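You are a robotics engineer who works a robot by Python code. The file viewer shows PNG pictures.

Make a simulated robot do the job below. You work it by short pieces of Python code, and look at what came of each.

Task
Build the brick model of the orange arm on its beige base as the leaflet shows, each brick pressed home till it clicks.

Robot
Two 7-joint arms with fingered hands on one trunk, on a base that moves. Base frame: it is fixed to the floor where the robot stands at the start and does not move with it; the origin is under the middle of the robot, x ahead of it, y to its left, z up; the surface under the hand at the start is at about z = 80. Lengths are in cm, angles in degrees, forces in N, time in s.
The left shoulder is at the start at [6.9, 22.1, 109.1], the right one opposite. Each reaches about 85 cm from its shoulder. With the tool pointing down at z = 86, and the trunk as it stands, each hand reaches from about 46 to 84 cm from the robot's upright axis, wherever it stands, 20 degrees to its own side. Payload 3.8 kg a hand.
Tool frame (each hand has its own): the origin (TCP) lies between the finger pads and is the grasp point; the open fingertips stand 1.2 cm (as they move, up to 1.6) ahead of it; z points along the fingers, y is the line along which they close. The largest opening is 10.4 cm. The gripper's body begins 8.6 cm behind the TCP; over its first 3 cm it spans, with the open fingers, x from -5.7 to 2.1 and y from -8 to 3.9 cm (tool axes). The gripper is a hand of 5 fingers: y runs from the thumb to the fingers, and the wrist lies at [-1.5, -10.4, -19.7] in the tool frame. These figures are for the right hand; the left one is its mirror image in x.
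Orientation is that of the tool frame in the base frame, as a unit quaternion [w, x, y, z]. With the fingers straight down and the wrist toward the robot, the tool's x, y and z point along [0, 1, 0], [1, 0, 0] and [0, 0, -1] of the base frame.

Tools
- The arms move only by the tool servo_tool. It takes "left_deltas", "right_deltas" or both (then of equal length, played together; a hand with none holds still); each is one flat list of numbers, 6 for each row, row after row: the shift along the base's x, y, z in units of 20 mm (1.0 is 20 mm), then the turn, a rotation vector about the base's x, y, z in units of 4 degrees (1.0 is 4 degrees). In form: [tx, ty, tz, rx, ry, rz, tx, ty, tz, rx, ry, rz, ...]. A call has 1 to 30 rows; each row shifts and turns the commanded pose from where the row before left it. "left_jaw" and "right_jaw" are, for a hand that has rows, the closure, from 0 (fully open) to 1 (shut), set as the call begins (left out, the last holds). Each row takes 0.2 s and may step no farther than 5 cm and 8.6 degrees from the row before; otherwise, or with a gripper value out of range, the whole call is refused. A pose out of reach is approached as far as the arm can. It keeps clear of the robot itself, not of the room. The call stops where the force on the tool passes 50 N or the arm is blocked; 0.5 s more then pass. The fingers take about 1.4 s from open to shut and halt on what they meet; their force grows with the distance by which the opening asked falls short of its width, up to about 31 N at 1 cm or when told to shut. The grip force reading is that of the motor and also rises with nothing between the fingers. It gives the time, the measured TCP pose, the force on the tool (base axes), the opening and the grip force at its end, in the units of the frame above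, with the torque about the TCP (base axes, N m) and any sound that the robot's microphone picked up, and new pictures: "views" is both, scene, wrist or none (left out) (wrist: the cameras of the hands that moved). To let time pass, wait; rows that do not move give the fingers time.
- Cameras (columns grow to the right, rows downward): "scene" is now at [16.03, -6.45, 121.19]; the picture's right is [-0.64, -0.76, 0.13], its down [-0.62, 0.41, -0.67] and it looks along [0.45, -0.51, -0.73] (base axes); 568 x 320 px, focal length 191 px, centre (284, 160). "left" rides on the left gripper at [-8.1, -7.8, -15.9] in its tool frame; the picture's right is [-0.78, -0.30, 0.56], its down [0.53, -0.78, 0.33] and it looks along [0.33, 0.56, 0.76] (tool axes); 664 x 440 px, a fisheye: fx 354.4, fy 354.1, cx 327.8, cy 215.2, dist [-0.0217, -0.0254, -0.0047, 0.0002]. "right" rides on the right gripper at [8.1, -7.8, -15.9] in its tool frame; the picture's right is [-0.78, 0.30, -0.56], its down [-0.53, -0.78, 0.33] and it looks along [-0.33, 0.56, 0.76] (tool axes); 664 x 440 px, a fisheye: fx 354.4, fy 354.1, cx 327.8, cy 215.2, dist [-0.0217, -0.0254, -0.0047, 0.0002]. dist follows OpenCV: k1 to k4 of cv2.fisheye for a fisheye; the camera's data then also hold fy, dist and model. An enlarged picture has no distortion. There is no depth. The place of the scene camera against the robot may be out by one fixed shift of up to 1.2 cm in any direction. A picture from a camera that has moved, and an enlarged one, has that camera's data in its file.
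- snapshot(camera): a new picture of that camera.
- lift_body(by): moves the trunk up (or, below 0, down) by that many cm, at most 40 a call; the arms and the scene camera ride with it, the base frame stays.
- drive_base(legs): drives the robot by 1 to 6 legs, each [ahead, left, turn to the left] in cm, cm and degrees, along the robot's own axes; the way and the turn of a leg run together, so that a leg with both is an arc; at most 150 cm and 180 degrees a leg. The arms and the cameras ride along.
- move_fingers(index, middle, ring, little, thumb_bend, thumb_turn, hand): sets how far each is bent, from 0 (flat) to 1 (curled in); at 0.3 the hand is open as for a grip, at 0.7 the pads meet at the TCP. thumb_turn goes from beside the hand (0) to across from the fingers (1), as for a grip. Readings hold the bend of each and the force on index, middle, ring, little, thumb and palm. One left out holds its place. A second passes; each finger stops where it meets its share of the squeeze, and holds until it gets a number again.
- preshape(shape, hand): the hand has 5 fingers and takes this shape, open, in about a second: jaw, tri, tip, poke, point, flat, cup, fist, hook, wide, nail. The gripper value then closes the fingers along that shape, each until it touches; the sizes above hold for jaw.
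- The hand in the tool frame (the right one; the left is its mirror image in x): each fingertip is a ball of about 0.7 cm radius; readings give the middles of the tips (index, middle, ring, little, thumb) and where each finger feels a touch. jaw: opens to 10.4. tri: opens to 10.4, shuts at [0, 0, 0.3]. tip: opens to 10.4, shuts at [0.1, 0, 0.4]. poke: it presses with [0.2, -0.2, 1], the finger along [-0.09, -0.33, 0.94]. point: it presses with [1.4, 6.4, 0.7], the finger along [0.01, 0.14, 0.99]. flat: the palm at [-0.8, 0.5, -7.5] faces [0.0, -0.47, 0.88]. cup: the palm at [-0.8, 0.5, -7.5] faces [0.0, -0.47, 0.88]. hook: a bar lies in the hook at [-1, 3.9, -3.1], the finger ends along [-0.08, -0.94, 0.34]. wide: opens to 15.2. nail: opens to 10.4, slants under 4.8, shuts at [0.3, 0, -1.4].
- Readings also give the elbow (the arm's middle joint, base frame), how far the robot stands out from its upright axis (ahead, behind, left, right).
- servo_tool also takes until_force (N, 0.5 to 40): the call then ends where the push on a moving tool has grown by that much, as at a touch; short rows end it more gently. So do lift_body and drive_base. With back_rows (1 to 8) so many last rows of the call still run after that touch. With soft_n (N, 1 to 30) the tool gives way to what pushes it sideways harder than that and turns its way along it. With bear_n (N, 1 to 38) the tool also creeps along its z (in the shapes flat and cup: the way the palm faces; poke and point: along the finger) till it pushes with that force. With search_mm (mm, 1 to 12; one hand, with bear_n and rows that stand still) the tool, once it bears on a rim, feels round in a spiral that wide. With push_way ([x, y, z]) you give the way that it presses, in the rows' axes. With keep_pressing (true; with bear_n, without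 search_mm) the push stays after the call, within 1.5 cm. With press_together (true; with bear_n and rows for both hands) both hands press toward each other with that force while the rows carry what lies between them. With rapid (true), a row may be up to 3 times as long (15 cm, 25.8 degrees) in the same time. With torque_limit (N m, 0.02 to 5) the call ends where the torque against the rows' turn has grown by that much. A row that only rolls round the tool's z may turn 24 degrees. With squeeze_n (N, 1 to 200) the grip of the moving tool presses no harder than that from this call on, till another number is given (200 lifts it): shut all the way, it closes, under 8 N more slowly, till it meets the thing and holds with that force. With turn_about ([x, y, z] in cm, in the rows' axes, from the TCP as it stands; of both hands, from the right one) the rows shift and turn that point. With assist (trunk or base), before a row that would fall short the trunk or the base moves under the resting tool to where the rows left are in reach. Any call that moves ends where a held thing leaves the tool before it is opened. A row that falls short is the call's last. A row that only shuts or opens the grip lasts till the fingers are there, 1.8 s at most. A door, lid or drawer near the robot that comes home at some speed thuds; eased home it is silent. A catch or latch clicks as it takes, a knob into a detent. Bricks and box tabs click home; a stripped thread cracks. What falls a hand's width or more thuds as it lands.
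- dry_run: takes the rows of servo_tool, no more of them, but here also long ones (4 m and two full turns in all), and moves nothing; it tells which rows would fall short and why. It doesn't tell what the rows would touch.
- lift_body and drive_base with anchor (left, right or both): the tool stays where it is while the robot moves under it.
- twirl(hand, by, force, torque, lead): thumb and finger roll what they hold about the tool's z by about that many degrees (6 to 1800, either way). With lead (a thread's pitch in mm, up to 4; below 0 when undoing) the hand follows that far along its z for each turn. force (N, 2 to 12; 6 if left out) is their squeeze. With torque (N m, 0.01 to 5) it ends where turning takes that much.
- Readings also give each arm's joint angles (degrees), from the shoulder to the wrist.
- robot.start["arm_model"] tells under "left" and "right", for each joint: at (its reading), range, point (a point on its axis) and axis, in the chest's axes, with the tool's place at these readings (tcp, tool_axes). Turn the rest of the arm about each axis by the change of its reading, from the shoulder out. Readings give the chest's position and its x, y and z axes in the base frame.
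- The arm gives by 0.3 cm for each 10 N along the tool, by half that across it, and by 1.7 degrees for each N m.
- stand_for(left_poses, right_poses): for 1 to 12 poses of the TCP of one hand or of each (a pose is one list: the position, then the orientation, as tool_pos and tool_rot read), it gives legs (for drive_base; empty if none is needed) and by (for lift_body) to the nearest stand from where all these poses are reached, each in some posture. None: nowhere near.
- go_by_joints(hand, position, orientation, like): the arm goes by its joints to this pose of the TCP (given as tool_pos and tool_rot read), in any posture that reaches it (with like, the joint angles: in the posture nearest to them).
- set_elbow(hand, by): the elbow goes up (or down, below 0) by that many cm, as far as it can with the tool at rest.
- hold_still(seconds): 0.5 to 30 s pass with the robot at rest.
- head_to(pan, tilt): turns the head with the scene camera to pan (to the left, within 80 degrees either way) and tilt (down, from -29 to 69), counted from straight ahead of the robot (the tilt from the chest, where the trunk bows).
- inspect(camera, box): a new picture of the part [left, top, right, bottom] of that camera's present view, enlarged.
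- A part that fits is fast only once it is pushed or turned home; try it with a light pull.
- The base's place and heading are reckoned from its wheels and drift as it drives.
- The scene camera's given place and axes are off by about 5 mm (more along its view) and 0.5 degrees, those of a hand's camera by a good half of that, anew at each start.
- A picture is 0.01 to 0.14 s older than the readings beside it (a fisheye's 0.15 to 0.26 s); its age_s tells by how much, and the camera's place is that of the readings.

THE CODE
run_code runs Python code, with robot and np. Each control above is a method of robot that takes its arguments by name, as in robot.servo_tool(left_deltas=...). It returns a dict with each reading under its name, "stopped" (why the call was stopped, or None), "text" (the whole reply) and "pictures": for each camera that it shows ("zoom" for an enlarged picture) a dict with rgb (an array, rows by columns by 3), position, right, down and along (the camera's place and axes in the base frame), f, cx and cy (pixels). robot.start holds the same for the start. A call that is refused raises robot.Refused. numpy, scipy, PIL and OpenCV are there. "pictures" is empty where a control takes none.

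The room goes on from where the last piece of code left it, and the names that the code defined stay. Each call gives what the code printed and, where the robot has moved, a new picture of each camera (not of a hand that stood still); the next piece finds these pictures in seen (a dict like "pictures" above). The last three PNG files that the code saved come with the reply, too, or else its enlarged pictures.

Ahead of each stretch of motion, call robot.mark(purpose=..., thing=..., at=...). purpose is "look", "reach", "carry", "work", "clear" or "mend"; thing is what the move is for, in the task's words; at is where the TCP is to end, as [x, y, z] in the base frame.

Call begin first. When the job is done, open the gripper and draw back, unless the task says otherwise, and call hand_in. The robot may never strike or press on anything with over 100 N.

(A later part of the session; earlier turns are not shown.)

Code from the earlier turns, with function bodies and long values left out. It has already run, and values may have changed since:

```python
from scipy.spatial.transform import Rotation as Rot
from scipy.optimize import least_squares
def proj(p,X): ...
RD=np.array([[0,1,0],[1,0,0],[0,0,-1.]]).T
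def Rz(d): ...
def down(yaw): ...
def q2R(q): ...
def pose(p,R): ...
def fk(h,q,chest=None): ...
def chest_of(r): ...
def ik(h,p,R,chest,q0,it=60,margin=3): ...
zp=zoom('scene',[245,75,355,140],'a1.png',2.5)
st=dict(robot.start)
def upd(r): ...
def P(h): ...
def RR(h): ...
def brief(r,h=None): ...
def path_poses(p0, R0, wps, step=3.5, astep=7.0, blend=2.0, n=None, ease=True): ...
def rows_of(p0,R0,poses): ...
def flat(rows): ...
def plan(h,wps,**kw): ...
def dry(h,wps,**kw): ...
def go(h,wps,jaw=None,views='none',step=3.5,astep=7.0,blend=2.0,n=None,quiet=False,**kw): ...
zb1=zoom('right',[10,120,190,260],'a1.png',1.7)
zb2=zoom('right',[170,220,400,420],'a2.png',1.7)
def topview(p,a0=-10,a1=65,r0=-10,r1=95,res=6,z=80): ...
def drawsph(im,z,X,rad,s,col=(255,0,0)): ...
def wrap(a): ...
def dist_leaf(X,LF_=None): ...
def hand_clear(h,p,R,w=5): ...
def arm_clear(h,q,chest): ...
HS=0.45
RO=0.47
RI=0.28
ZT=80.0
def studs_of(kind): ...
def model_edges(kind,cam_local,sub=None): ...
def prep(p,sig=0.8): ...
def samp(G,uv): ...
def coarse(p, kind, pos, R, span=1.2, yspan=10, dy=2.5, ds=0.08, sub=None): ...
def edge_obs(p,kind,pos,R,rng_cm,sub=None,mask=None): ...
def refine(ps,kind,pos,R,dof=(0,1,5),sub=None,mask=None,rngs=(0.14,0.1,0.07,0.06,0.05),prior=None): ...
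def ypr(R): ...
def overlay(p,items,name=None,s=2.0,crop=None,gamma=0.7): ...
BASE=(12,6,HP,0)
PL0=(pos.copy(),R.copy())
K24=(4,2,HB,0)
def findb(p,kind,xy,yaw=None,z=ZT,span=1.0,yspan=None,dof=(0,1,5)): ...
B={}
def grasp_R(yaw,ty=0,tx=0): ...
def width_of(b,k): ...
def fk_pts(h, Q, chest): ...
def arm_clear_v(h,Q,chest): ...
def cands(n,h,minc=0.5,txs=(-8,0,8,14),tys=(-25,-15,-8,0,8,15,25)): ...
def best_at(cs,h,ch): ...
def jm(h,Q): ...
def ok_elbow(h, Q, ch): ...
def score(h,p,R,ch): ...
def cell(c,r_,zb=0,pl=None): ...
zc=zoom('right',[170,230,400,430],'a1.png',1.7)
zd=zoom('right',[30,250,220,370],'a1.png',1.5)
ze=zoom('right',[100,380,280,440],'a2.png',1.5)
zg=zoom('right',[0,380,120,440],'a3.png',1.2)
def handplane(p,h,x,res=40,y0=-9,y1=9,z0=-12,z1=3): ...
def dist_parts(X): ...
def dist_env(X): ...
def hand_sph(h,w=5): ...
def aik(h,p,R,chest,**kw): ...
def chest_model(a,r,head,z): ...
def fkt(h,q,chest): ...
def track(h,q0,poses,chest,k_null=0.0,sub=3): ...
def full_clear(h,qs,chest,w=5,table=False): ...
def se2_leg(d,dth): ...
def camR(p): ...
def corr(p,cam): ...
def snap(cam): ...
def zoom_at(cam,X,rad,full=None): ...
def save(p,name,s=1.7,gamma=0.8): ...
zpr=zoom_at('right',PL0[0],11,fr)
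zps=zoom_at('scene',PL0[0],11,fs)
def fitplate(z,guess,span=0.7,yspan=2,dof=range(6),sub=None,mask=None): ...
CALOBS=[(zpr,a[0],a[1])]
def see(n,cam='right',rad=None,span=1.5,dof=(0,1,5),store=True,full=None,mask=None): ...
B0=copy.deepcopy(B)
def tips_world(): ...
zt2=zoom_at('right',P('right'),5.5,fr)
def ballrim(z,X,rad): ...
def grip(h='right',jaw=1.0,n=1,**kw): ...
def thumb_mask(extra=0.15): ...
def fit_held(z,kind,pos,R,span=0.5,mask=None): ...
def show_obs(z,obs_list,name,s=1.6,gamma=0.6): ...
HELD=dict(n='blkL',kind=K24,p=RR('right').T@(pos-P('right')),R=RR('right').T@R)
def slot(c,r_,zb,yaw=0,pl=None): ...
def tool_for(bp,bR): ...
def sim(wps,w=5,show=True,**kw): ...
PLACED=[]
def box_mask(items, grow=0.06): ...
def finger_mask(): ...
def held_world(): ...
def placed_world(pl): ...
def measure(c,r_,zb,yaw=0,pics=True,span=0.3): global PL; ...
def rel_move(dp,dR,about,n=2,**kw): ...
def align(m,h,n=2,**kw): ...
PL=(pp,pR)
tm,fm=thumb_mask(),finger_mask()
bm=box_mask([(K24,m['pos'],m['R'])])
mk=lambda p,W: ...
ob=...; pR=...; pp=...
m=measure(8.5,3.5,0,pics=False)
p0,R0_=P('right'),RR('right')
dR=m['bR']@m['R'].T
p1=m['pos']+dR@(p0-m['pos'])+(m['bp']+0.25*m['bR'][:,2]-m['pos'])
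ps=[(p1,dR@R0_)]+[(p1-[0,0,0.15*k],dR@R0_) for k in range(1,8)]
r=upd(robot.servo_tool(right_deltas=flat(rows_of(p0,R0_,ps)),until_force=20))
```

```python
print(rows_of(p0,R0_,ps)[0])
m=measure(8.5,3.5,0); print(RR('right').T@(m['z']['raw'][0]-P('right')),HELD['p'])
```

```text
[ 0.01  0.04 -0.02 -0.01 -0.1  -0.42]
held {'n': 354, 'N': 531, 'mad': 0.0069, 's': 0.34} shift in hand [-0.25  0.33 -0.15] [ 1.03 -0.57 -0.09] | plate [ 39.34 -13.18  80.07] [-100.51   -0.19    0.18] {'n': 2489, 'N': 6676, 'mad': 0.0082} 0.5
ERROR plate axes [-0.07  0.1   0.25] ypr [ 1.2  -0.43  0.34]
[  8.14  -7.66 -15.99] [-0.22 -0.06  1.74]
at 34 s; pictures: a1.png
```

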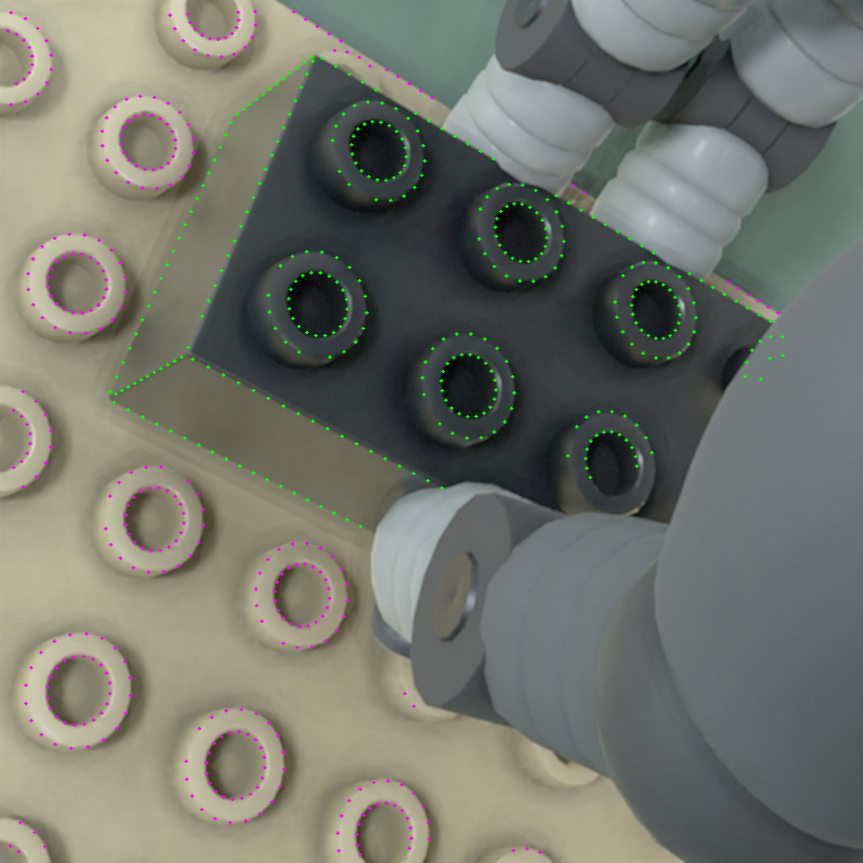

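```python
r=upd(robot.servo_tool(right_deltas=[0.0]*6*8,bear_n=30)); brief(r,'right'); print(r['text'].split('head pan')[1])
m=measure(8.5,3.5,0); print(RR('right').T@(m['z']['raw'][0]-P('right')),HELD['p'])
```

```text
right pos [40.32, -17.94, 82.72] ypr [-10.4   -0.73   1.78] F [-0.8, -5.1, 27.8] T [-0.04, 0.11, -0.12] w 2.12 g 30.6 ff [17.0, 17.3, 0.0, 0.0, 34.9, 0.0] q [-12.0, 36.4, -34.8, 108.5, -15.7, -84.9, 107.7] elb [28.7, -49.47, 112.62]
 t 35.5 stopped None base [0.37, -23.55, 50.8] chest [-1.66, -26.26, 136.8] {'left_mean force': [0.14, 0.13, -0.06], 'right_mean force': [-1.42, -3.69, 24.97], 'right_touch': [[0.76, 1.34, 0.46], [-0.91, 1.4, 0.33], None, None, [-0.03, -1.79, 0.27]], "right joints allow a turn about the tool's z of": [140.0, -100.0], 'stops so far': 1}
, tilt: [-24.9, 65.9]
stops so far: 1
held {'n': 329, 'N': 531, 'mad': 0.0062, 's': 0.39} shift in hand [-0.01 -0.26  0.17] [ 0.12 -0.12 -0.31] | plate [ 39.18 -13.1   79.89] [-100.42   -0.19    0.03] {'n': 2402, 'N': 6674, 'mad': 0.008} 0.45
ERROR plate axes [-0.08  0.1   0.25] ypr [ 1.23 -0.38  0.33]
[  8.12  -7.8  -15.67] [-0.23 -0.32  1.91]
at 35 s; pictures: scene, a1.png
```

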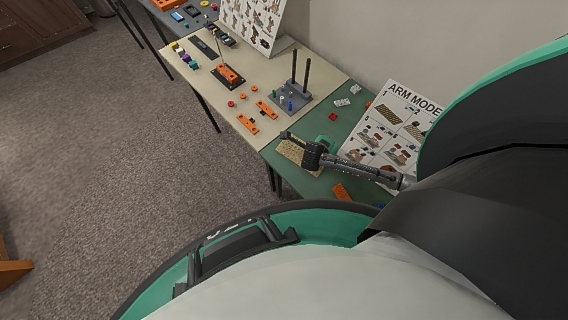

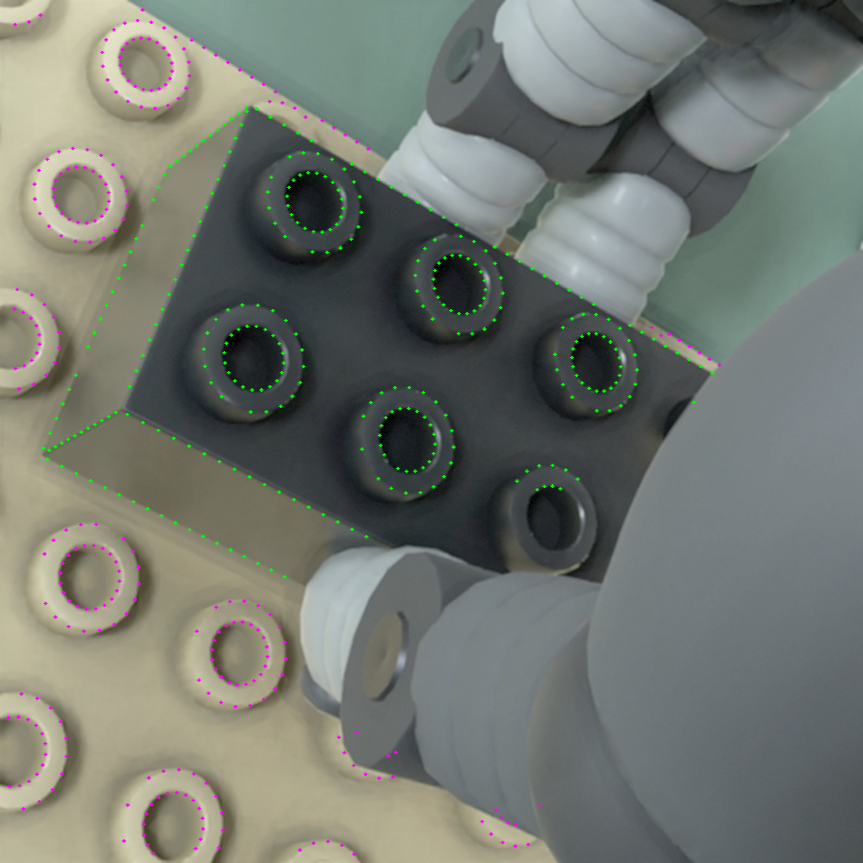

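```python
def calib_dims(z,kind,pos,R,mask=None,free=('hb','hs','ro','ri','sh'),name=None,rngs=(0.12,0.08,0.06,0.05,0.04)):
    nx,ny,h,_=kind; par=dict(hb=h,hs=HS,ro=RO,ri=RI,sh=0.01); S=studs_of(kind)
    cam=R.T@(z['position']-pos); pts0,tan,lab=model_edges(kind,cam)
    if mask is not None:
        ok=mask(z,pos+pts0@R.T); pts0,tan,lab=pts0[ok],tan[ok],lab[ok]
    def build(par):
        q=pts0.copy(); c=S[np.linalg.norm(q[:,None,:2]-S[None],axis=2).argmin(1)]
        for l,k,r0 in((0,'ro',RO),(1,'ri',RI)):
            i=lab==l; q[i,:2]=c[i]+(q[i,:2]-c[i])*par[k]/r0; q[i,2]=h+par['hs']
        i=lab>=2; X=nx*0.8-0.01;Y=ny*0.8-0.01
        q[i,0]*=(nx*0.8-par['sh'])/X; q[i,1]*=(ny*0.8-par['sh'])/Y; q[i,2]=h-(h-q[i,2])*par['hb']/h
        return q
    ppc=z['f']/((pos-z['position'])@z['along']); gx,gy=prep(z,max(0.7,round(ppc*0.012,1)))
    for rg in rngs:
        W=pos+build(par)@R.T; u0=proj(z,W); t=proj(z,W+0.01*tan@R.T)-u0; t/=np.linalg.norm(t,axis=1)[:,None]; n=np.c_[-t[:,1],t[:,0]]
        k=max(1.5,rg*ppc); s=np.linspace(-k,k,41); uv=u0[:,None]+s[None,:,None]*n[:,None]; a=samp(gx,uv);b=samp(gy,uv)
        gn=np.linalg.norm(a*n[:,0,None,None]+b*n[:,1,None,None],axis=-1); i=gn.argmax(1); ok=(i>0)&(i<40)&(gn.max(1)>0.05); u=u0+s[i][:,None]*n
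        def app(x):
            p2=dict(par); [p2.__setitem__(k,par[k]+x[6+j]) for j,k in enumerate(free)]
            return pos+x[:3],Rot.from_rotvec(x[3:6]*0.1).as_matrix()@R,p2
        def res(x):
            a,b,p2=app(x); return (((proj(z,a+build(p2)@b.T)-u)*n).sum(1)/ppc)[ok]
        so=least_squares(res,np.zeros(6+len(free)),loss='cauchy',f_scale=0.01); pos,R,par=app(so.x)
    e=np.abs(so.fun); print('top z %.3f'%(pos+R[:,2]*h)[2],pos,ypr(R),{k:round(float(v),3) for k,v in par.items()},'mad %.4f'%np.median(e),ok.sum())
    if name: show_obs(z,[(dict(pts=build(par)),pos,R)],name,2.0)
    return pos,R,par
np.set_printoptions(precision=3)
calib_dims(m['z'],K24,m['pos'],m['R'],thumb_mask(),name='a1.png')
calib_dims(zt2,K24,B['blkL']['pos']+[0.05,0.29,0],Rz(B['blkL']['yaw']),name='a2.png')
calib_dims(zp,BASE,*PL0); calib_dims(zps,BASE,np.array([38.15,-13.63,80.14]),Rz(-100.7)); calib_dims(zpr,BASE,*CALOBS[0][1:])
bm=box_mask([(K24,m['pos'],m['R'])]); tm,fm=thumb_mask(),finger_mask()
calib_dims(m['zP'],BASE,*PL,mask=lambda p,W: tm(p,W)&fm(p,W)&bm(p,W),free=('hs','ro','ri','sh'))
for n in ('wpl','white','red'):
    zz,pos,R=see(n,span=0.8,dof=(0,1,2,5),store=False); calib_dims(zz,B[n]['kind'],pos,R)
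```

```text
top z 82.884 [ 39.933 -17.963  80.964] [-98.979  -0.203   0.1  ] {'hb': 1.911, 'hs': 0.423, 'ro': 0.467, 'ri': 0.291, 'sh': 0.033} mad 0.0037 320
top z 81.959 [ 53.924 -13.702  80.039] [-73.333   0.013   0.16 ] {'hb': 1.947, 'hs': 0.409, 'ro': 0.466, 'ri': 0.286, 'sh': 0.042} mad 0.0045 510
top z 80.897 [ 38.051 -13.292  80.257] [-101.019    0.167    0.142] {'hb': 0.567, 'hs': 0.412, 'ro': 0.455, 'ri': 0.291, 'sh': 0.016} mad 0.0105 3263
top z 80.868 [ 38.121 -13.635  80.228] [-100.738    0.162   -0.056] {'hb': 0.02, 'hs': 0.398, 'ro': 0.452, 'ri': 0.286, 'sh': 0.015} mad 0.0112 2611
top z 80.650 [ 39.413 -13.067  80.01 ] [-100.299   -0.222    0.298] {'hb': -56.358, 'hs': 0.424, 'ro': 0.456, 'ri': 0.284, 'sh': 0.007} mad 0.0078 3244
top z 80.568 [ 39.175 -13.097  79.928] [-100.422   -0.117   -0.133] {'hb': 0.64, 'hs': 0.411, 'ro': 0.466, 'ri': 0.288, 'sh': 0.013} mad 0.0069 2141
wpl right [ 69.847 -18.736  79.723] moved [ 0.053 -0.16  -0.277] ypr [-49.877   0.      0.   ] was -49.8 {'n': 465, 'N': 469, 'mad': 0.0105, 's': 0.71}
top z 80.538 [ 69.54  -18.663  79.898] [-49.859  -0.019  -0.179] {'hb': 0.593, 'hs': 0.419, 'ro': 0.463, 'ri': 0.284, 'sh': 0.015} mad 0.0040 466
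white right [ 79.505 -21.779  79.641] moved [ 0.344 -0.249 -0.359] ypr [-27.931   0.      0.   ] was -27.9 {'n': 295, 'N': 305, 'mad': 0.0071, 's': 0.62}
top z 81.766 [ 78.998 -21.651  79.846] [-28.076  -0.217  -0.182] {'hb': 1.879, 'hs': 0.424, 'ro': 0.467, 'ri': 0.279, 'sh': 0.022} mad 0.0049 300
red right [ 60.982 -17.653  79.793] moved [-0.099 -0.12  -0.207] ypr [-14.58   0.     0.  ] was -14.5 {'n': 229, 'N': 250, 'mad': 0.0054, 's': 0.71}
top z 80.544 [ 60.843 -17.613  79.904] [-14.628   0.2    -0.121] {'hb': 0.595, 'hs': 0.424, 'ro': 0.464, 'ri': 0.285, 'sh': 0.016} mad 0.0022 249
at 35 s; pictures: a1.png, a2.png
```

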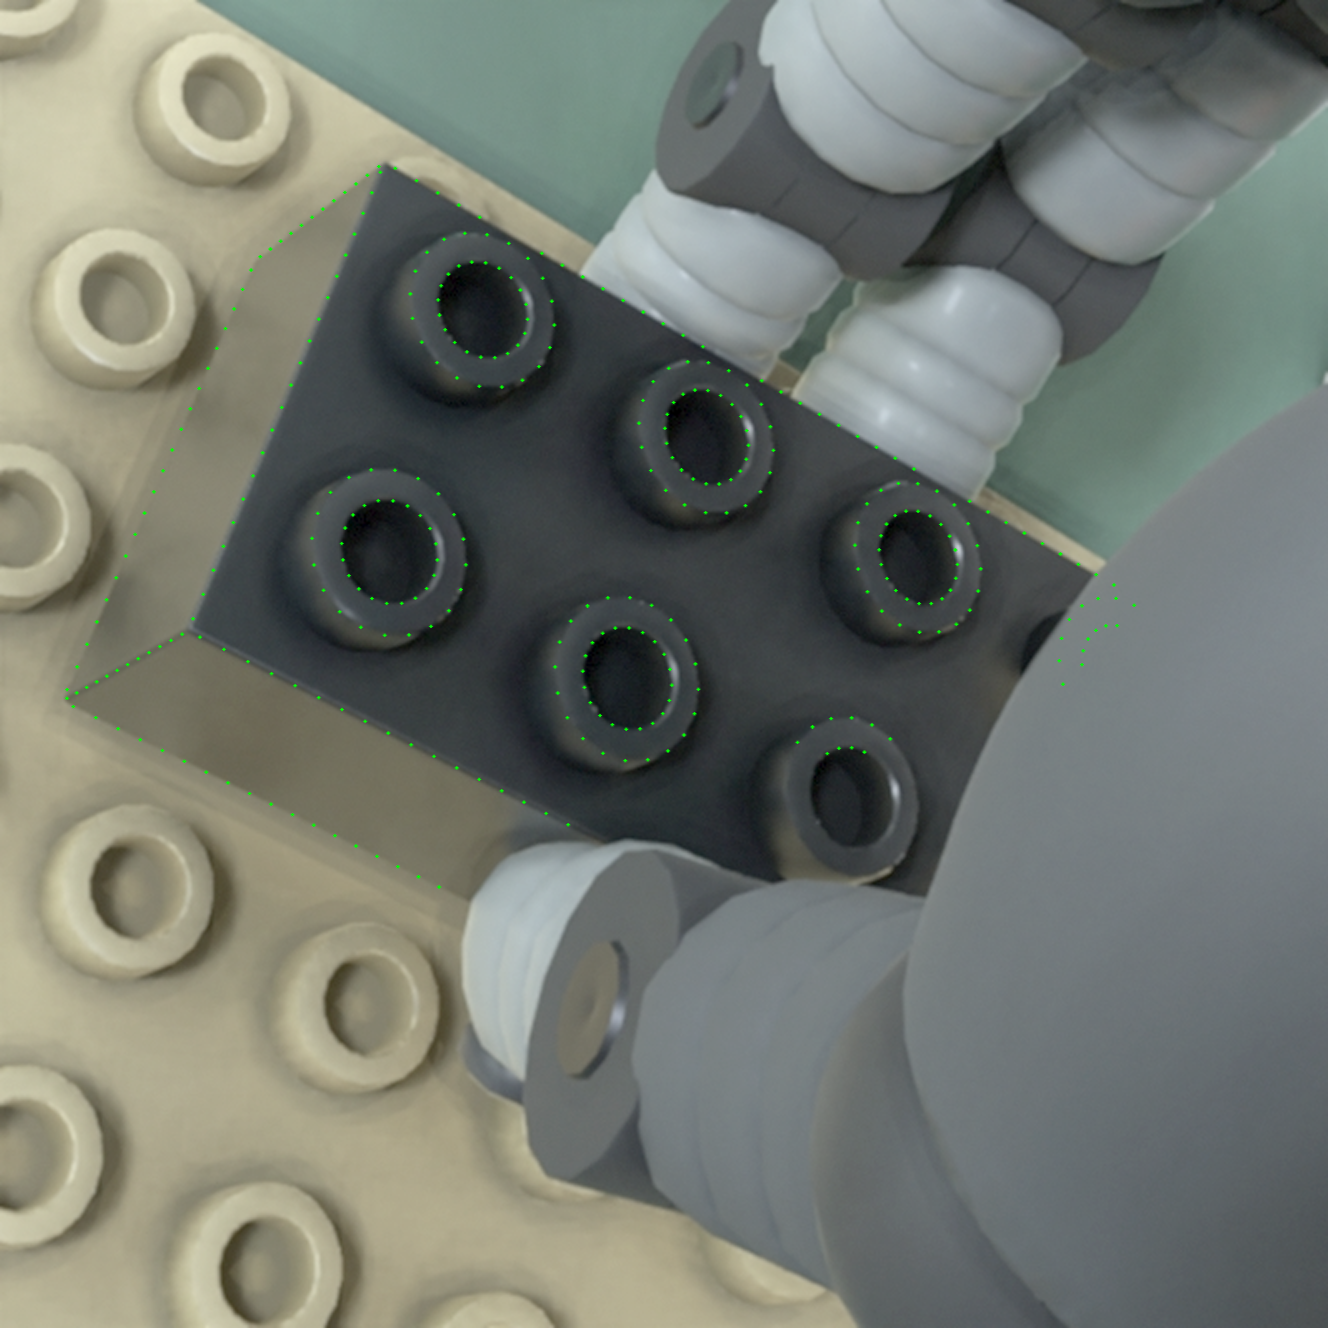

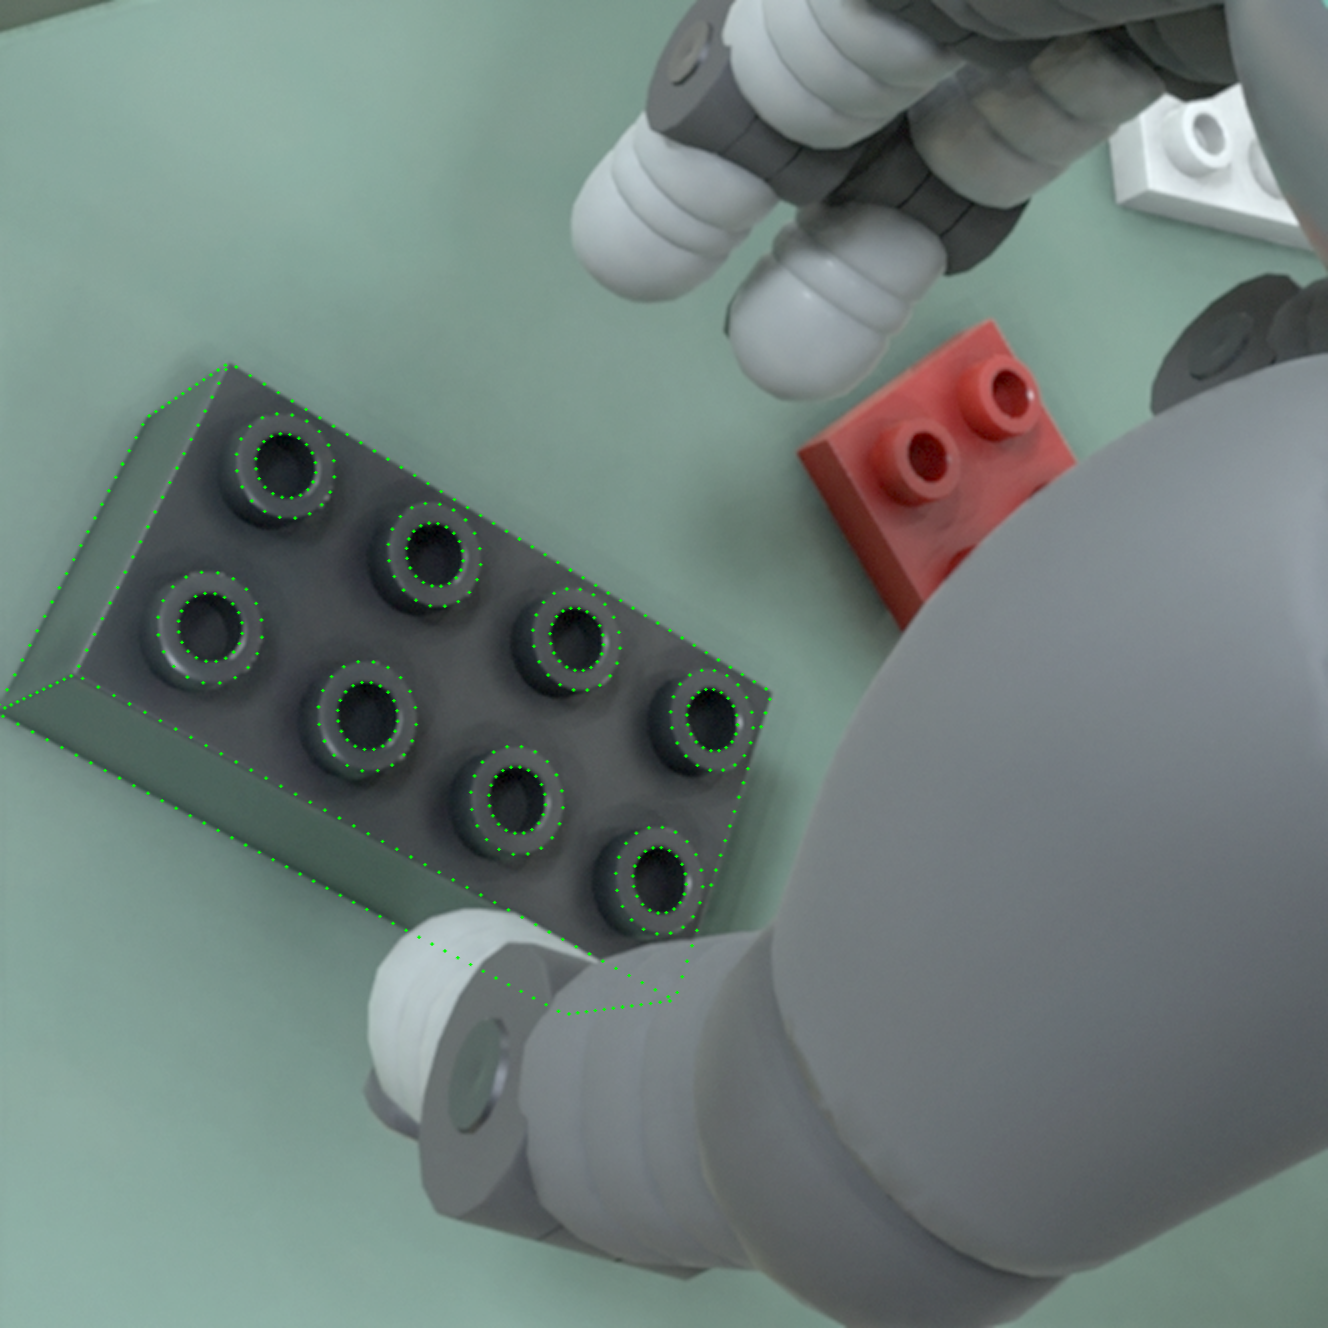

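```python
HS=0.42; RO=0.466; RI=0.287
def fine(z,kind,pos,R,mask=None,free=('sh',),sh0=0.022,rngs=(0.1,0.07,0.05,0.04,0.035),zprior=None,tprior=None,dof=range(6)):
    # final fit; body shrink is a nuisance parameter, so that the studs give the scale
    nx,ny,h,sl=kind; par=dict(sh=sh0,hb=h-0.02); S=studs_of(kind); dof=list(dof)
    pts0,tan,lab=model_edges(kind,R.T@(z['position']-pos))
    W=pos+pts0@R.T; u=proj(z,W); H,Wd=z['rgb'].shape[:2]; ok=(u[:,0]>10)&(u[:,0]<Wd-10)&(u[:,1]>10)&(u[:,1]<H-10)
    if mask is not None: ok&=mask(z,W)
    pts0,tan,lab=pts0[ok],tan[ok],lab[ok]
    def build(par):
        q=pts0.copy(); i=lab>=2; X=nx*0.8-0.01;Y=ny*0.8-0.01
        q[i,0]*=(nx*0.8-par['sh'])/X; q[i,1]*=(ny*0.8-par['sh'])/Y; q[i,2]=h-(h-q[i,2])*par['hb']/h
        return q
    ppc=z['f']/((pos-z['position'])@z['along']); gx,gy=prep(z,max(0.7,round(ppc*0.012,1)))
    for rg in rngs:
        W=pos+build(par)@R.T; u0=proj(z,W); t=proj(z,W+0.01*tan@R.T)-u0; t/=np.linalg.norm(t,axis=1)[:,None]; n=np.c_[-t[:,1],t[:,0]]
        k=max(1.5,rg*ppc); s=np.linspace(-k,k,41); uv=u0[:,None]+s[None,:,None]*n[:,None]; a=samp(gx,uv);b=samp(gy,uv)
        gn=np.linalg.norm(a*n[:,0,None,None]+b*n[:,1,None,None],axis=-1); i=gn.argmax(1); ok=(i>0)&(i<40)&(gn.max(1)>0.04); u=u0+s[i][:,None]*n
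        def app(x):
            v=np.zeros(6); v[dof]=x[:len(dof)]; p2=dict(par); [p2.__setitem__(k,par[k]+x[len(dof)+j]) for j,k in enumerate(free)]
            return pos+v[:3],Rot.from_rotvec(v[3:]*0.1).as_matrix()@R,p2
        def res(x):
            a,b,p2=app(x); e=(((proj(z,a+build(p2)@b.T)-u)*n).sum(1)/ppc)[ok]
            e=np.sign(e)*0.01*np.sqrt(np.log1p((e/0.01)**2))
            ex=[(p2['sh']-sh0)*1.0]
            if zprior is not None: ex.append((a[2]-zprior[0])*0.02/zprior[1])
            return np.r_[e,ex]
        so=least_squares(res,np.zeros(len(dof)+len(free)),diff_step=None,x_scale=0.1); pos,R,par=app(so.x)
    return pos,R,dict(n=int(ok.sum()),N=len(ok),mad=round(float(np.median(np.abs(so.fun))),4),sh=round(float(par['sh']),3)),dict(pts=build(par)[ok])
def thumb_mask(extra=0.15):
    p0,R0_=P('right'),RR('right'); tp=np.array(st['right_fingertips'])[4]; yt=-tp[1]
    s=np.array([(tp[0],tp[1],tp[2],0.75),(tp[0],tp[1]-0.4,tp[2]-1.2,0.9),(0,tp[1]-0.8,-2.2,1.05),(0,-yt*0.7-1.6,-3.6,1.05),(0,-yt*0.5-2.4,-5.2,1.4),(0,-yt*0.3-2.5,-6.5,1.85),(0,-2.9,-7.8,2.0)])
    C_=p0+s[:,:3]@R0_.T
    def m(p,W):
        if p.get('cam')!='right': return np.ones(len(W),bool)
        d=W-p['position']; L=np.linalg.norm(d,axis=1); d=d/L[:,None]; c=C_-p['position']; t=d@c.T
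        dist=np.sqrt(np.maximum((c*c).sum(1)[None]-t*t,0))
        return ~((dist<s[:,3]+extra)&(t<L[:,None])).any(1)
    return m
def measure(c,r_,zb,yaw=0,pics=True,span=0.4,rest=None):
    global PL
    kind=HELD['kind']; fr=snap('right'); hp,hR=held_world(); z=zoom_at('right',hp+[0,0,0.8],max(4.2,kind[0]*0.8+1.3),fr)
    tm,fm=thumb_mask(),finger_mask()
    pos,R,info,obs=fit_held(z,kind,hp,hR,span=span,mask=tm)
    zP=zoom_at('right',(PL[0]+slot(c,r_,0)[0])/2,10,fr)
    bm=box_mask([(kind,pos,R)]+placed_world(PL)); mk=lambda p,W: tm(p,W)&fm(p,W)&bm(p,W)
    s,pp,pR=coarse(zP,BASE,PL[0],PL[1],span=0.6,yspan=1.5,dy=0.5)
    pp,pR,i2,ob2=refine(zP,BASE,pp,pR,dof=(0,1,2,5),mask=mk,rngs=(0.2,0.14,0.1))
    pp,pR,i2,ob2=refine(zP,BASE,pp,pR,dof=range(6),mask=mk,rngs=(0.1,0.07))
    pp,pR,i2,o2=fine(zP,BASE,pp,pR,mk,sh0=0.014,rngs=(0.07,0.05,0.04))
    PL=(pp,pR); bp,bR=slot(c,r_,zb,yaw)
    pos,R,info,o1=fine(z,kind,pos,R,tm,zprior=None if rest is None else (bp[2]+rest,0.01))
    HELD['p']=RR('right').T@(pos-P('right')); HELD['R']=RR('right').T@R
    print('held',info,'in hand',HELD['p'],'shift',RR('right').T@(pos-hp),ypr(hR.T@R),'| plate',pp,ypr(pR),i2,round(float(s),2))
    print('ERROR plate axes',pR.T@(pos-bp),'ypr',ypr(pR.T@R@Rz(-yaw)))
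    if pics: show_obs(z,[(o1,pos,R),(o2,pp,pR)],'a1.png',1.2)
    return dict(pos=pos,R=R,bp=bp,bR=bR,z=z,zP=zP,o2=o2)
np.set_printoptions(precision=2)
m=measure(8.5,3.5,0,pics=False)
e=m['bp']-m['pos']; e[2]=0; dyaw=-ypr(m['bR'].T@m['R'])[0]
rows=np.zeros((9,6)); rows[4:7,:3]=e/2/3; rows[4:7,5]=dyaw/4/3
r=upd(robot.servo_tool(right_deltas=flat(rows),bear_n=3)); brief(r,'right')
m=measure(8.5,3.5,0)
```

```text
held {'n': 322, 'N': 342, 'mad': 0.0035, 'sh': 0.034} in hand [-0.14 -0.42  1.72] shift [ 0.09 -0.09 -0.19] [ 0.22  0.43 -0.35] | plate [ 39.18 -13.1   79.92] [-100.42   -0.11   -0.08] {'n': 2124, 'N': 2244, 'mad': 0.0062, 'sh': 0.013} 0.51
ERROR plate axes [-0.16  0.01  0.42] ypr [ 1.44 -0.03  0.09]
right pos [40.2, -18.22, 82.7] ypr [-11.61  -0.5    1.52] F [0.7, 1.0, 1.2] T [0.01, 0.01, 0.01] w 2.07 g 30.7 ff [15.8, 15.0, 0.0, 0.0, 30.7, 0.0] q [-12.7, 36.2, -34.5, 109.3, -16.0, -85.9, 108.3] elb [28.74, -49.21, 112.11]
 t 37.5 stopped None base [0.37, -23.55, 50.8] chest [-1.38, -25.99, 136.82] {'left_mean force': [-0.1, -0.05, 0.14], 'right_mean force': [0.28, 0.35, 1.56], 'right_touch': [[0.78, 1.32, 0.3], [-0.87, 1.39, 0.3], None, None, [-0.14, -1.81, 0.26]], "right joints allow a turn about the tool's z of": [80.0, -100.0], 'stops so far': 1}
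held {'n': 335, 'N': 353, 'mad': 0.0038, 'sh': 0.034} in hand [ 0.01 -0.25  1.79] shift [0.15 0.16 0.07] [0.44 0.72 0.25] | plate [ 39.22 -13.11  79.91] [-99.78  -0.     0.01] {'n': 2156, 'N': 2240, 'mad': 0.0063, 'sh': 0.014} 0.53
ERROR plate axes [-0.    0.    0.36] ypr [ 0.03  0.32 -0.  ]
at 37 s; pictures: scene, left, a1.png
```

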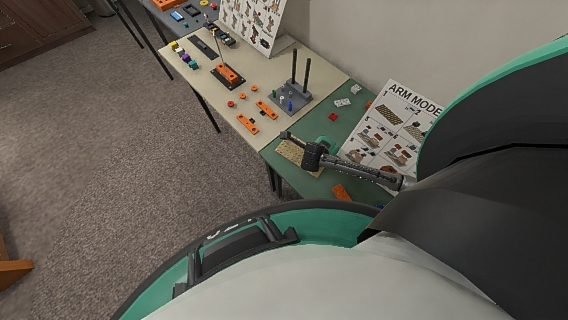

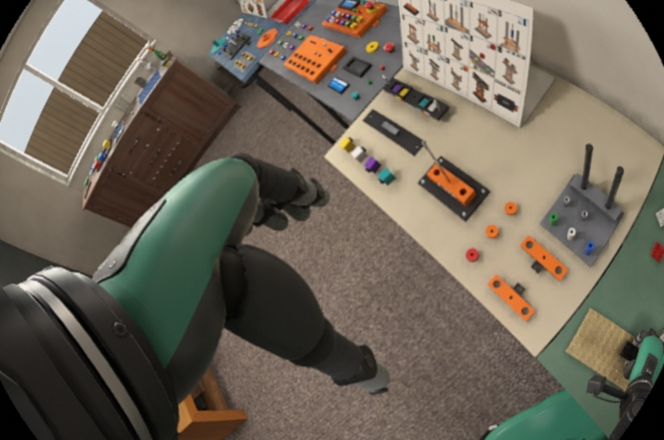

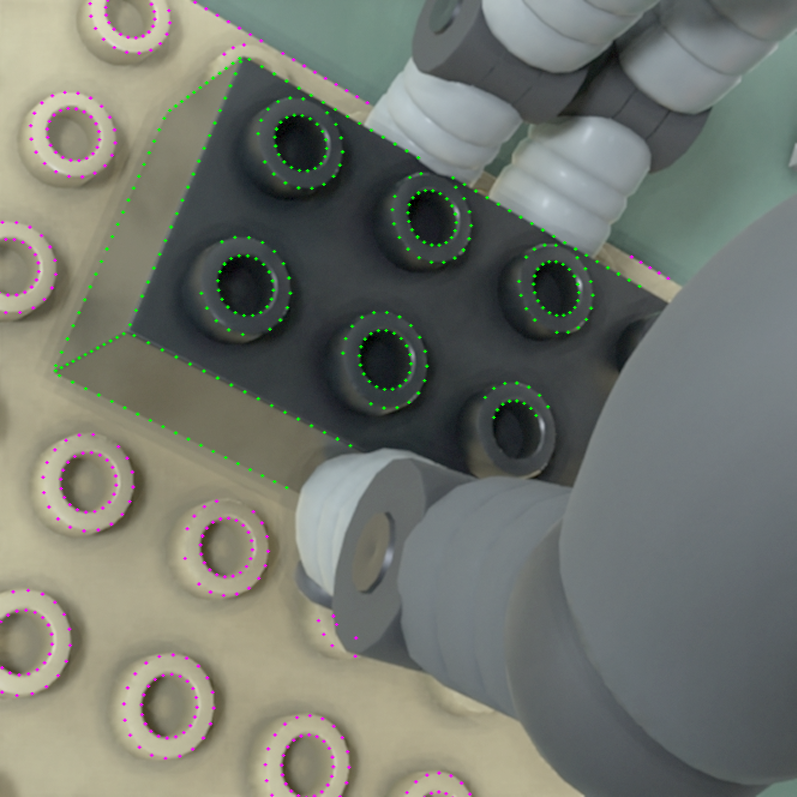

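```python
r=upd(robot.servo_tool(right_deltas=[0.0]*6*7,bear_n=28)); brief(r,'right'); print(r['text'].split('head pan')[1])
m=measure(8.5,3.5,0)
```

```text
right pos [40.1, -18.16, 82.21] ypr [-11.78  -0.77   2.03] F [0.0, -4.2, 29.5] T [0.02, 0.11, -0.09] w 2.11 g 30.9 ff [17.3, 17.0, 0.1, 0.0, 37.0, 0.1] q [-12.5, 35.5, -34.5, 107.8, -16.5, -84.8, 108.6] elb [28.68, -49.34, 112.33]
 t 39.2 stopped None base [0.37, -23.55, 50.8] chest [-1.69, -26.22, 136.63] {'left_mean force': [0.12, 0.11, -0.07], 'right_mean force': [-0.9, -2.47, 20.76], 'right_touch': [[0.78, 1.3, 0.5], [-0.91, 1.41, 0.3], None, None, [-0.1, -1.94, 0.4]], "right joints allow a turn about the tool's z of": [140.0, -100.0], 'heard': 'click', 'stops so far': 1}
, tilt: [-24.9, 65.9]
heard: click
stops so far: 1
held {'n': 335, 'N': 354, 'mad': 0.0036, 'sh': 0.034} in hand [-0.08 -0.23  1.59] shift [-0.1   0.02 -0.2 ] [ 0.23 -0.78 -0.23] | plate [ 39.13 -13.16  79.95] [-99.75  -0.05  -0.05] {'n': 2120, 'N': 2213, 'mad': 0.0062, 'sh': 0.012} 0.53
ERROR plate axes [-0.01 -0.01  0.03] ypr [0.07 0.09 0.12]
at 39 s; pictures: scene, right, a1.png
```

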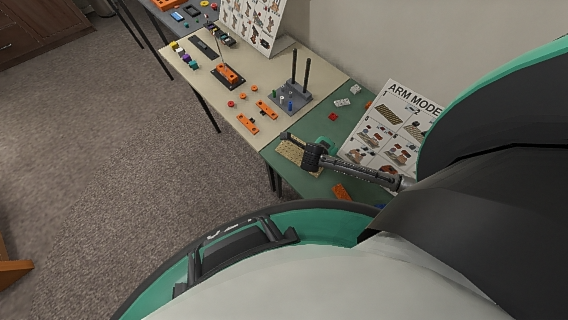

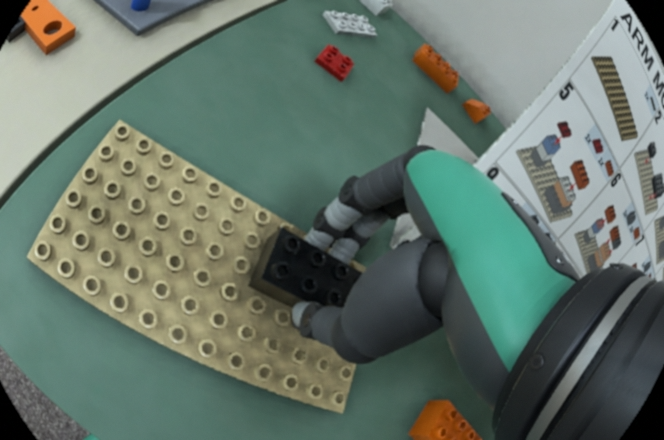

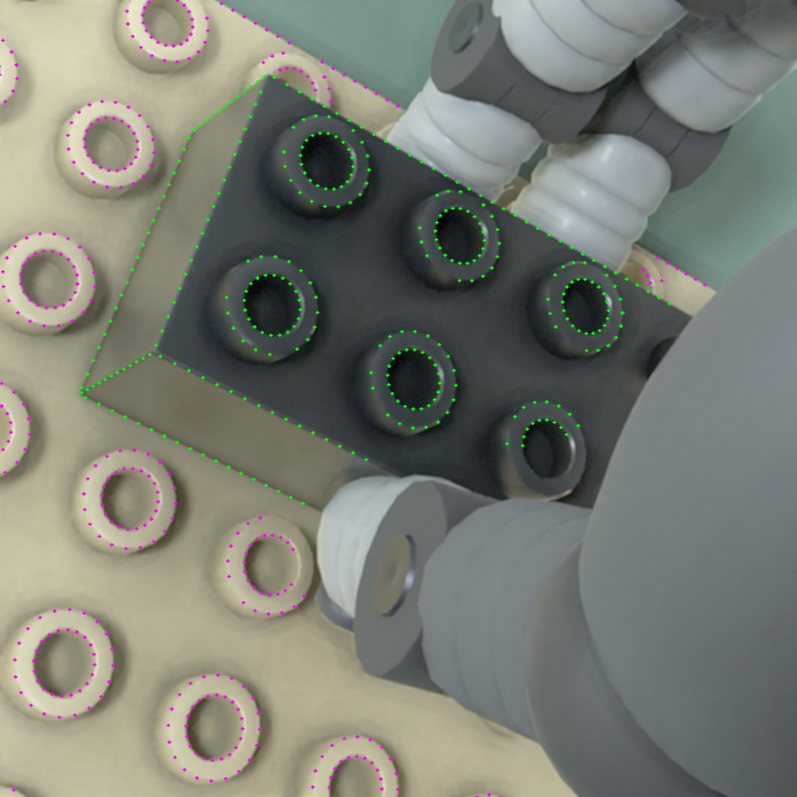

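```python
PLACED.append((K24,8.5,3.5,0,0))
def fitloose(z,n,span=1.5,mask=None,zfix=None):
    b=B[n]; k=b['kind']
    s,pos,R=coarse(z,k,np.r_[b['pos'][:2],ZT if zfix is None else zfix],Rz(b['yaw']),span=span,yspan=6,dy=2,ds=0.1)
    pos,R,info,_=refine(z,k,pos,R,dof=(0,1,5),mask=mask)
    pos,R,info,o=fine(z,k,pos,R,mask,dof=(0,1,5) if zfix is not None else (0,1,2,5),rngs=(0.08,0.06,0.05)); info['s']=round(float(s),2)
    return pos,R,info,o
for p_ in (zd,zc,ze,zg,zb1,zb2):
    if 'raw' not in p_: corr(p_,'right')
SUR={}
for n,p_ in [('wpl',zd),('o24a',zd),('slopeA',zd),('o24b',zd),('blkB',zc),('opl',zc),('blk22a',zc),('blk22b',zc),('grayB',zc),('o23b',ze),('grayF',ze),('blue',zg),('o26',zg),('blkF',zg),('o23a',zg)]:
    pos,R,info,o=fitloose(p_,n,span=1.8,zfix=79.92); SUR[n]=(pos,ypr(R)[0]); print(n,pos,pos-B0[n]['pos'],round(ypr(R)[0],1),info)
fr=snap('right'); NOW={}
for n in ('white','wpl','red','o24a','slopeA','o26'):
    z=zoom_at('right',B[n]['pos']+[0,0,1],6,fr); pos,R,info,o=fitloose(z,n,zfix=79.92); NOW[n]=(pos,ypr(R)[0]); print('now',n,pos,round(ypr(R)[0],1),info,(pos-SUR[n][0],round(ypr(R)[0]-SUR[n][1],1)) if n in SUR else '')
```

```text
wpl [ 69.43 -18.81  79.92] [ 0.21  0.25 -0.08] -49.8 {'n': 273, 'N': 345, 'mad': 0.0131, 'sh': -0.012, 's': 0.61}
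o24a [ 71.83 -31.78  79.92] [-0.09 -0.02 -0.08] 73.6 {'n': 430, 'N': 545, 'mad': 0.0153, 'sh': -0.007, 's': 0.72}
slopeA [ 69.75 -39.65  79.92] [-0.14 -0.06 -0.08] 48.4 {'n': 158, 'N': 208, 'mad': 0.0148, 'sh': 0.024, 's': 0.65}
o24b [ 67.4  -51.72  79.92] [-0.11 -0.12 -0.08] 62.1 {'n': 387, 'N': 545, 'mad': 0.0167, 'sh': -0.016, 's': 0.66}
blkB [ 62.82 -61.3   79.92] [-0.12 -0.13 -0.08] -66.6 {'n': 377, 'N': 545, 'mad': 0.0136, 'sh': 0.004, 's': 0.48}
opl [ 60.43 -72.98  79.92] [-0.13 -0.16 -0.08] -35.8 {'n': 207, 'N': 286, 'mad': 0.0148, 'sh': 0.005, 's': 0.72}
blk22a [ 50.54 -79.81  79.92] [-0.23 -0.24 -0.08] 1.0 {'n': 233, 'N': 289, 'mad': 0.0129, 'sh': 0.041, 's': 0.54}
blk22b [ 55.57 -85.86  79.92] [-0.23 -0.25 -0.08] -27.7 {'n': 236, 'N': 322, 'mad': 0.0146, 'sh': 0.038, 's': 0.57}
grayB [ 42.81 -80.87  79.92] [-0.22 -0.25 -0.08] -16.8 {'n': 272, 'N': 322, 'mad': 0.0145, 'sh': 0.006, 's': 0.7}
o23b [ 23.65 -72.11  79.92] [ 1.34 -0.38 -0.08] -66.4 {'n': 377, 'N': 432, 'mad': 0.013, 'sh': 0.01, 's': 0.71}
grayF [ 26.79 -57.94  79.92] [ 1.26 -0.3  -0.08] -36.4 {'n': 289, 'N': 322, 'mad': 0.0104, 'sh': 0.013, 's': 0.73}
blue [ 30.92 -45.15  79.92] [ 1.01 -0.18 -0.08] 28.2 {'n': 247, 'N': 322, 'mad': 0.0171, 'sh': 0.01, 's': 0.55}
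o26 [ 29.31 -32.63  79.92] [ 0.92 -0.18 -0.08] 54.5 {'n': 587, 'N': 735, 'mad': 0.014, 'sh': 0.018, 's': 0.67}
blkF [ 19.9  -43.65  79.92] [ 1.05 -0.26 -0.08] 49.9 {'n': 441, 'N': 545, 'mad': 0.0155, 'sh': 0.034, 's': 0.55}
o23a [ 18.51 -55.78  79.92] [ 1.07 -0.27 -0.08] -57.0 {'n': 326, 'N': 432, 'mad': 0.0165, 'sh': -0.005, 's': 0.62}
now white [ 79.06 -21.62  79.92] -27.9 {'n': 289, 'N': 305, 'mad': 0.0052, 'sh': 0.026, 's': 0.67} 
now wpl [ 69.69 -18.68  79.92] -49.7 {'n': 464, 'N': 470, 'mad': 0.0064, 'sh': 0.023, 's': 0.74} (array([0.26, 0.13, 0.  ]), np.float64(0.1))
now red [ 60.99 -17.66  79.92] -14.5 {'n': 249, 'N': 250, 'mad': 0.0068, 'sh': 0.011, 's': 0.69} 
now o24a [ 72.17 -31.63  79.92] 74.0 {'n': 477, 'N': 513, 'mad': 0.0072, 'sh': 0.027, 's': 0.7} (array([0.34, 0.15, 0.  ]), np.float64(0.4))
now slopeA [ 70.21 -39.52  79.92] 48.5 {'n': 186, 'N': 202, 'mad': 0.0047, 'sh': 0.017, 's': 0.68} (array([0.46, 0.13, 0.  ]), np.float64(0.0))
now o26 [ 29.92 -32.88  79.92] 54.9 {'n': 632, 'N': 641, 'mad': 0.0066, 'sh': 0.012, 's': 0.54} (array([ 0.61, -0.25,  0.  ]), np.float64(0.4))
at 39 s; pictures: 160_zoom.png, 161_zoom.png, 162_zoom.png
```

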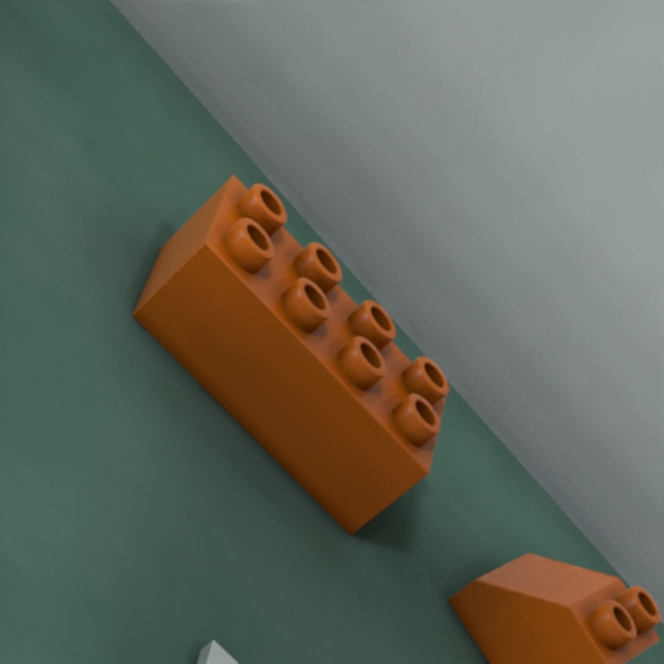

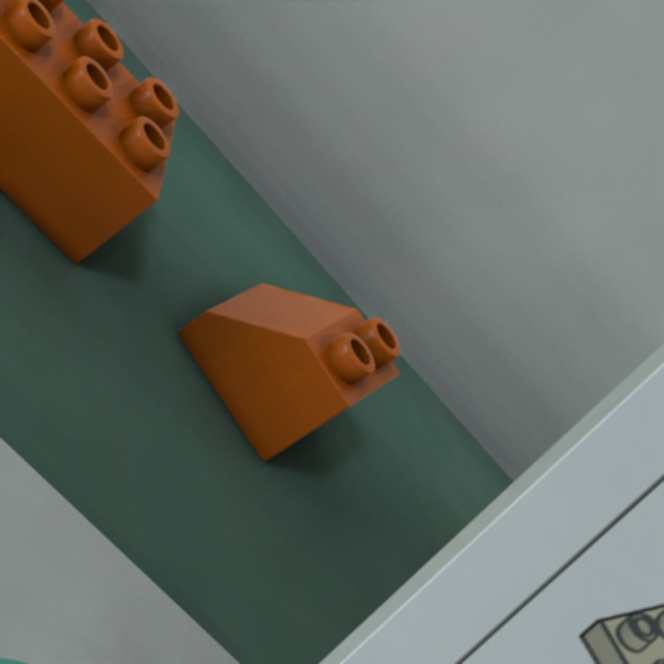

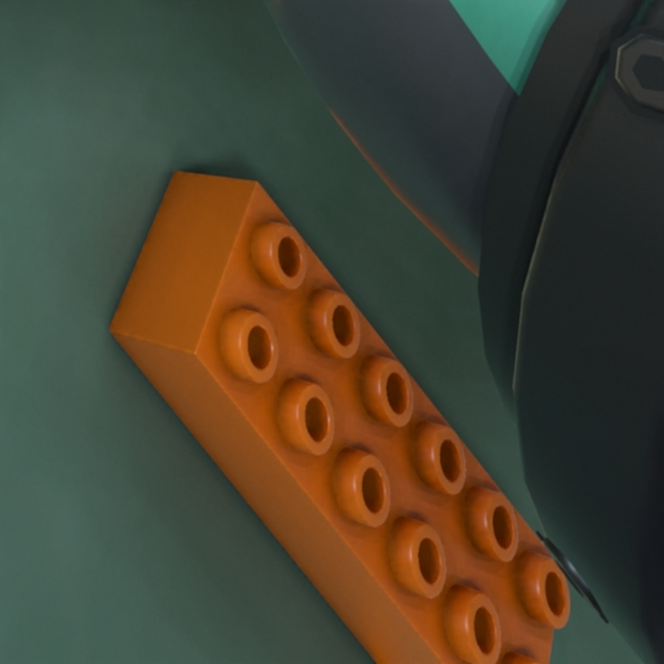

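```python
def rigid2(A,Bm):
    ca,cb=A.mean(0),Bm.mean(0); H=(A-ca).T@(Bm-cb); th=np.arctan2(H[0,1]-H[1,0],H[0,0]+H[1,1]); R=Rz(np.degrees(th)); return R,np.r_[cb-R[:2,:2]@ca,0],np.degrees(th)
ns=[n for n in NOW if n in SUR]; Rg_,tg_,thg=rigid2(np.array([SUR[n][0][:2] for n in ns]),np.array([NOW[n][0][:2] for n in ns])); print(thg,tg_)
for n in SUR: B[n]['pos']=Rg_@SUR[n][0]+tg_; B[n]['yaw']=SUR[n][1]+thg
for n in NOW: B[n]['pos'],B[n]['yaw']=NOW[n]
ENV=dict(R=Rg_.T,t=-Rg_.T@tg_+[0.15,0.15,0])
ZT=79.92
def run_rows(rows,jaw=None,settle=2,**kw):
    rows=np.vstack([rows,np.zeros((settle,6))]) if settle else np.array(rows)
    for i in range(0,len(rows),30):
        a={'right_deltas':flat(rows[i:i+30])}
        if jaw is not None and i==0: a['right_jaw']=float(jaw)
        r=upd(robot.servo_tool(**a,**kw))
        if r['stopped']: break
    brief(r,'right'); return r
def brief(r,h='right'):
    e=ypr(q2R(r[h+'_tool_rot'])@RD.T)
    print('pos',r[h+'_tool_pos'],'ypr',e,'F',r[h+'_ft_force'],'T',r[h+'_torque'],'w',r[h+'_gripper_width'],'ff',r[h+'_finger forces'],'q',r[h+'_joint angles'],'t',r['time'])
    ex={k:v for k,v in r.items() if k not in robot.start and k not in('stops so far','left_mean force',"right joints allow a turn about the tool's z of")}
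    print('   stopped:',r['stopped'],ex)
def move(wps,jaw=None,settle=2,step=3.0,astep=7.0,blend=2.0,**kw):
    return run_rows(plan('right',wps,step=step,astep=astep,blend=blend),jaw=jaw,settle=settle,**kw)
def release(jaw,up=4.0):
    F=st['right_ft_force'][2]; un=max(0,F)*0.03
    robot.mark(purpose='clear',thing=THING,at=[float(x) for x in P('right')+[0,0,up]])
    rows=np.zeros((5,6)); rows[0,2]=un/2; rows[2:5,2]=np.array([0.2,0.4,0.4])*up/2
    return run_rows(rows,jaw=jaw,settle=0)
THING='black 2x4 brick'
r=release(0.45)
bF=B['blkF']; Rg=down(bF['yaw'])
wps=[(np.r_[bF['pos'][:2],86.3],Rg)]
qs,e,a,hc=sim(wps,w=8.5); dry('right',wps)
```

```text
0.5620383169312891 [ 0.12 -0.55  0.  ]
pos [40.25, -18.24, 86.0] ypr [-11.61  -0.5    1.52] F [0.2, 0.0, 0.1] T [-0.03, 0.02, 0.02] w 5.66 ff [0.0, 0.0, 0.0, 0.1, 0.1, 0.0] q [-14.0, 37.6, -32.0, 115.7, -14.7, -90.2, 105.6] t 40.7
   stopped: None {}
sim rows 10 err 0.00 jm 6 maxstep 9 arm clr 16.6 hand clr 3.9 self True qend [-60.  77. -52. 123. -74. -64. 131.]
10 rows: every row is in reach
right
at 41 s; pictures: scene, right, left
```

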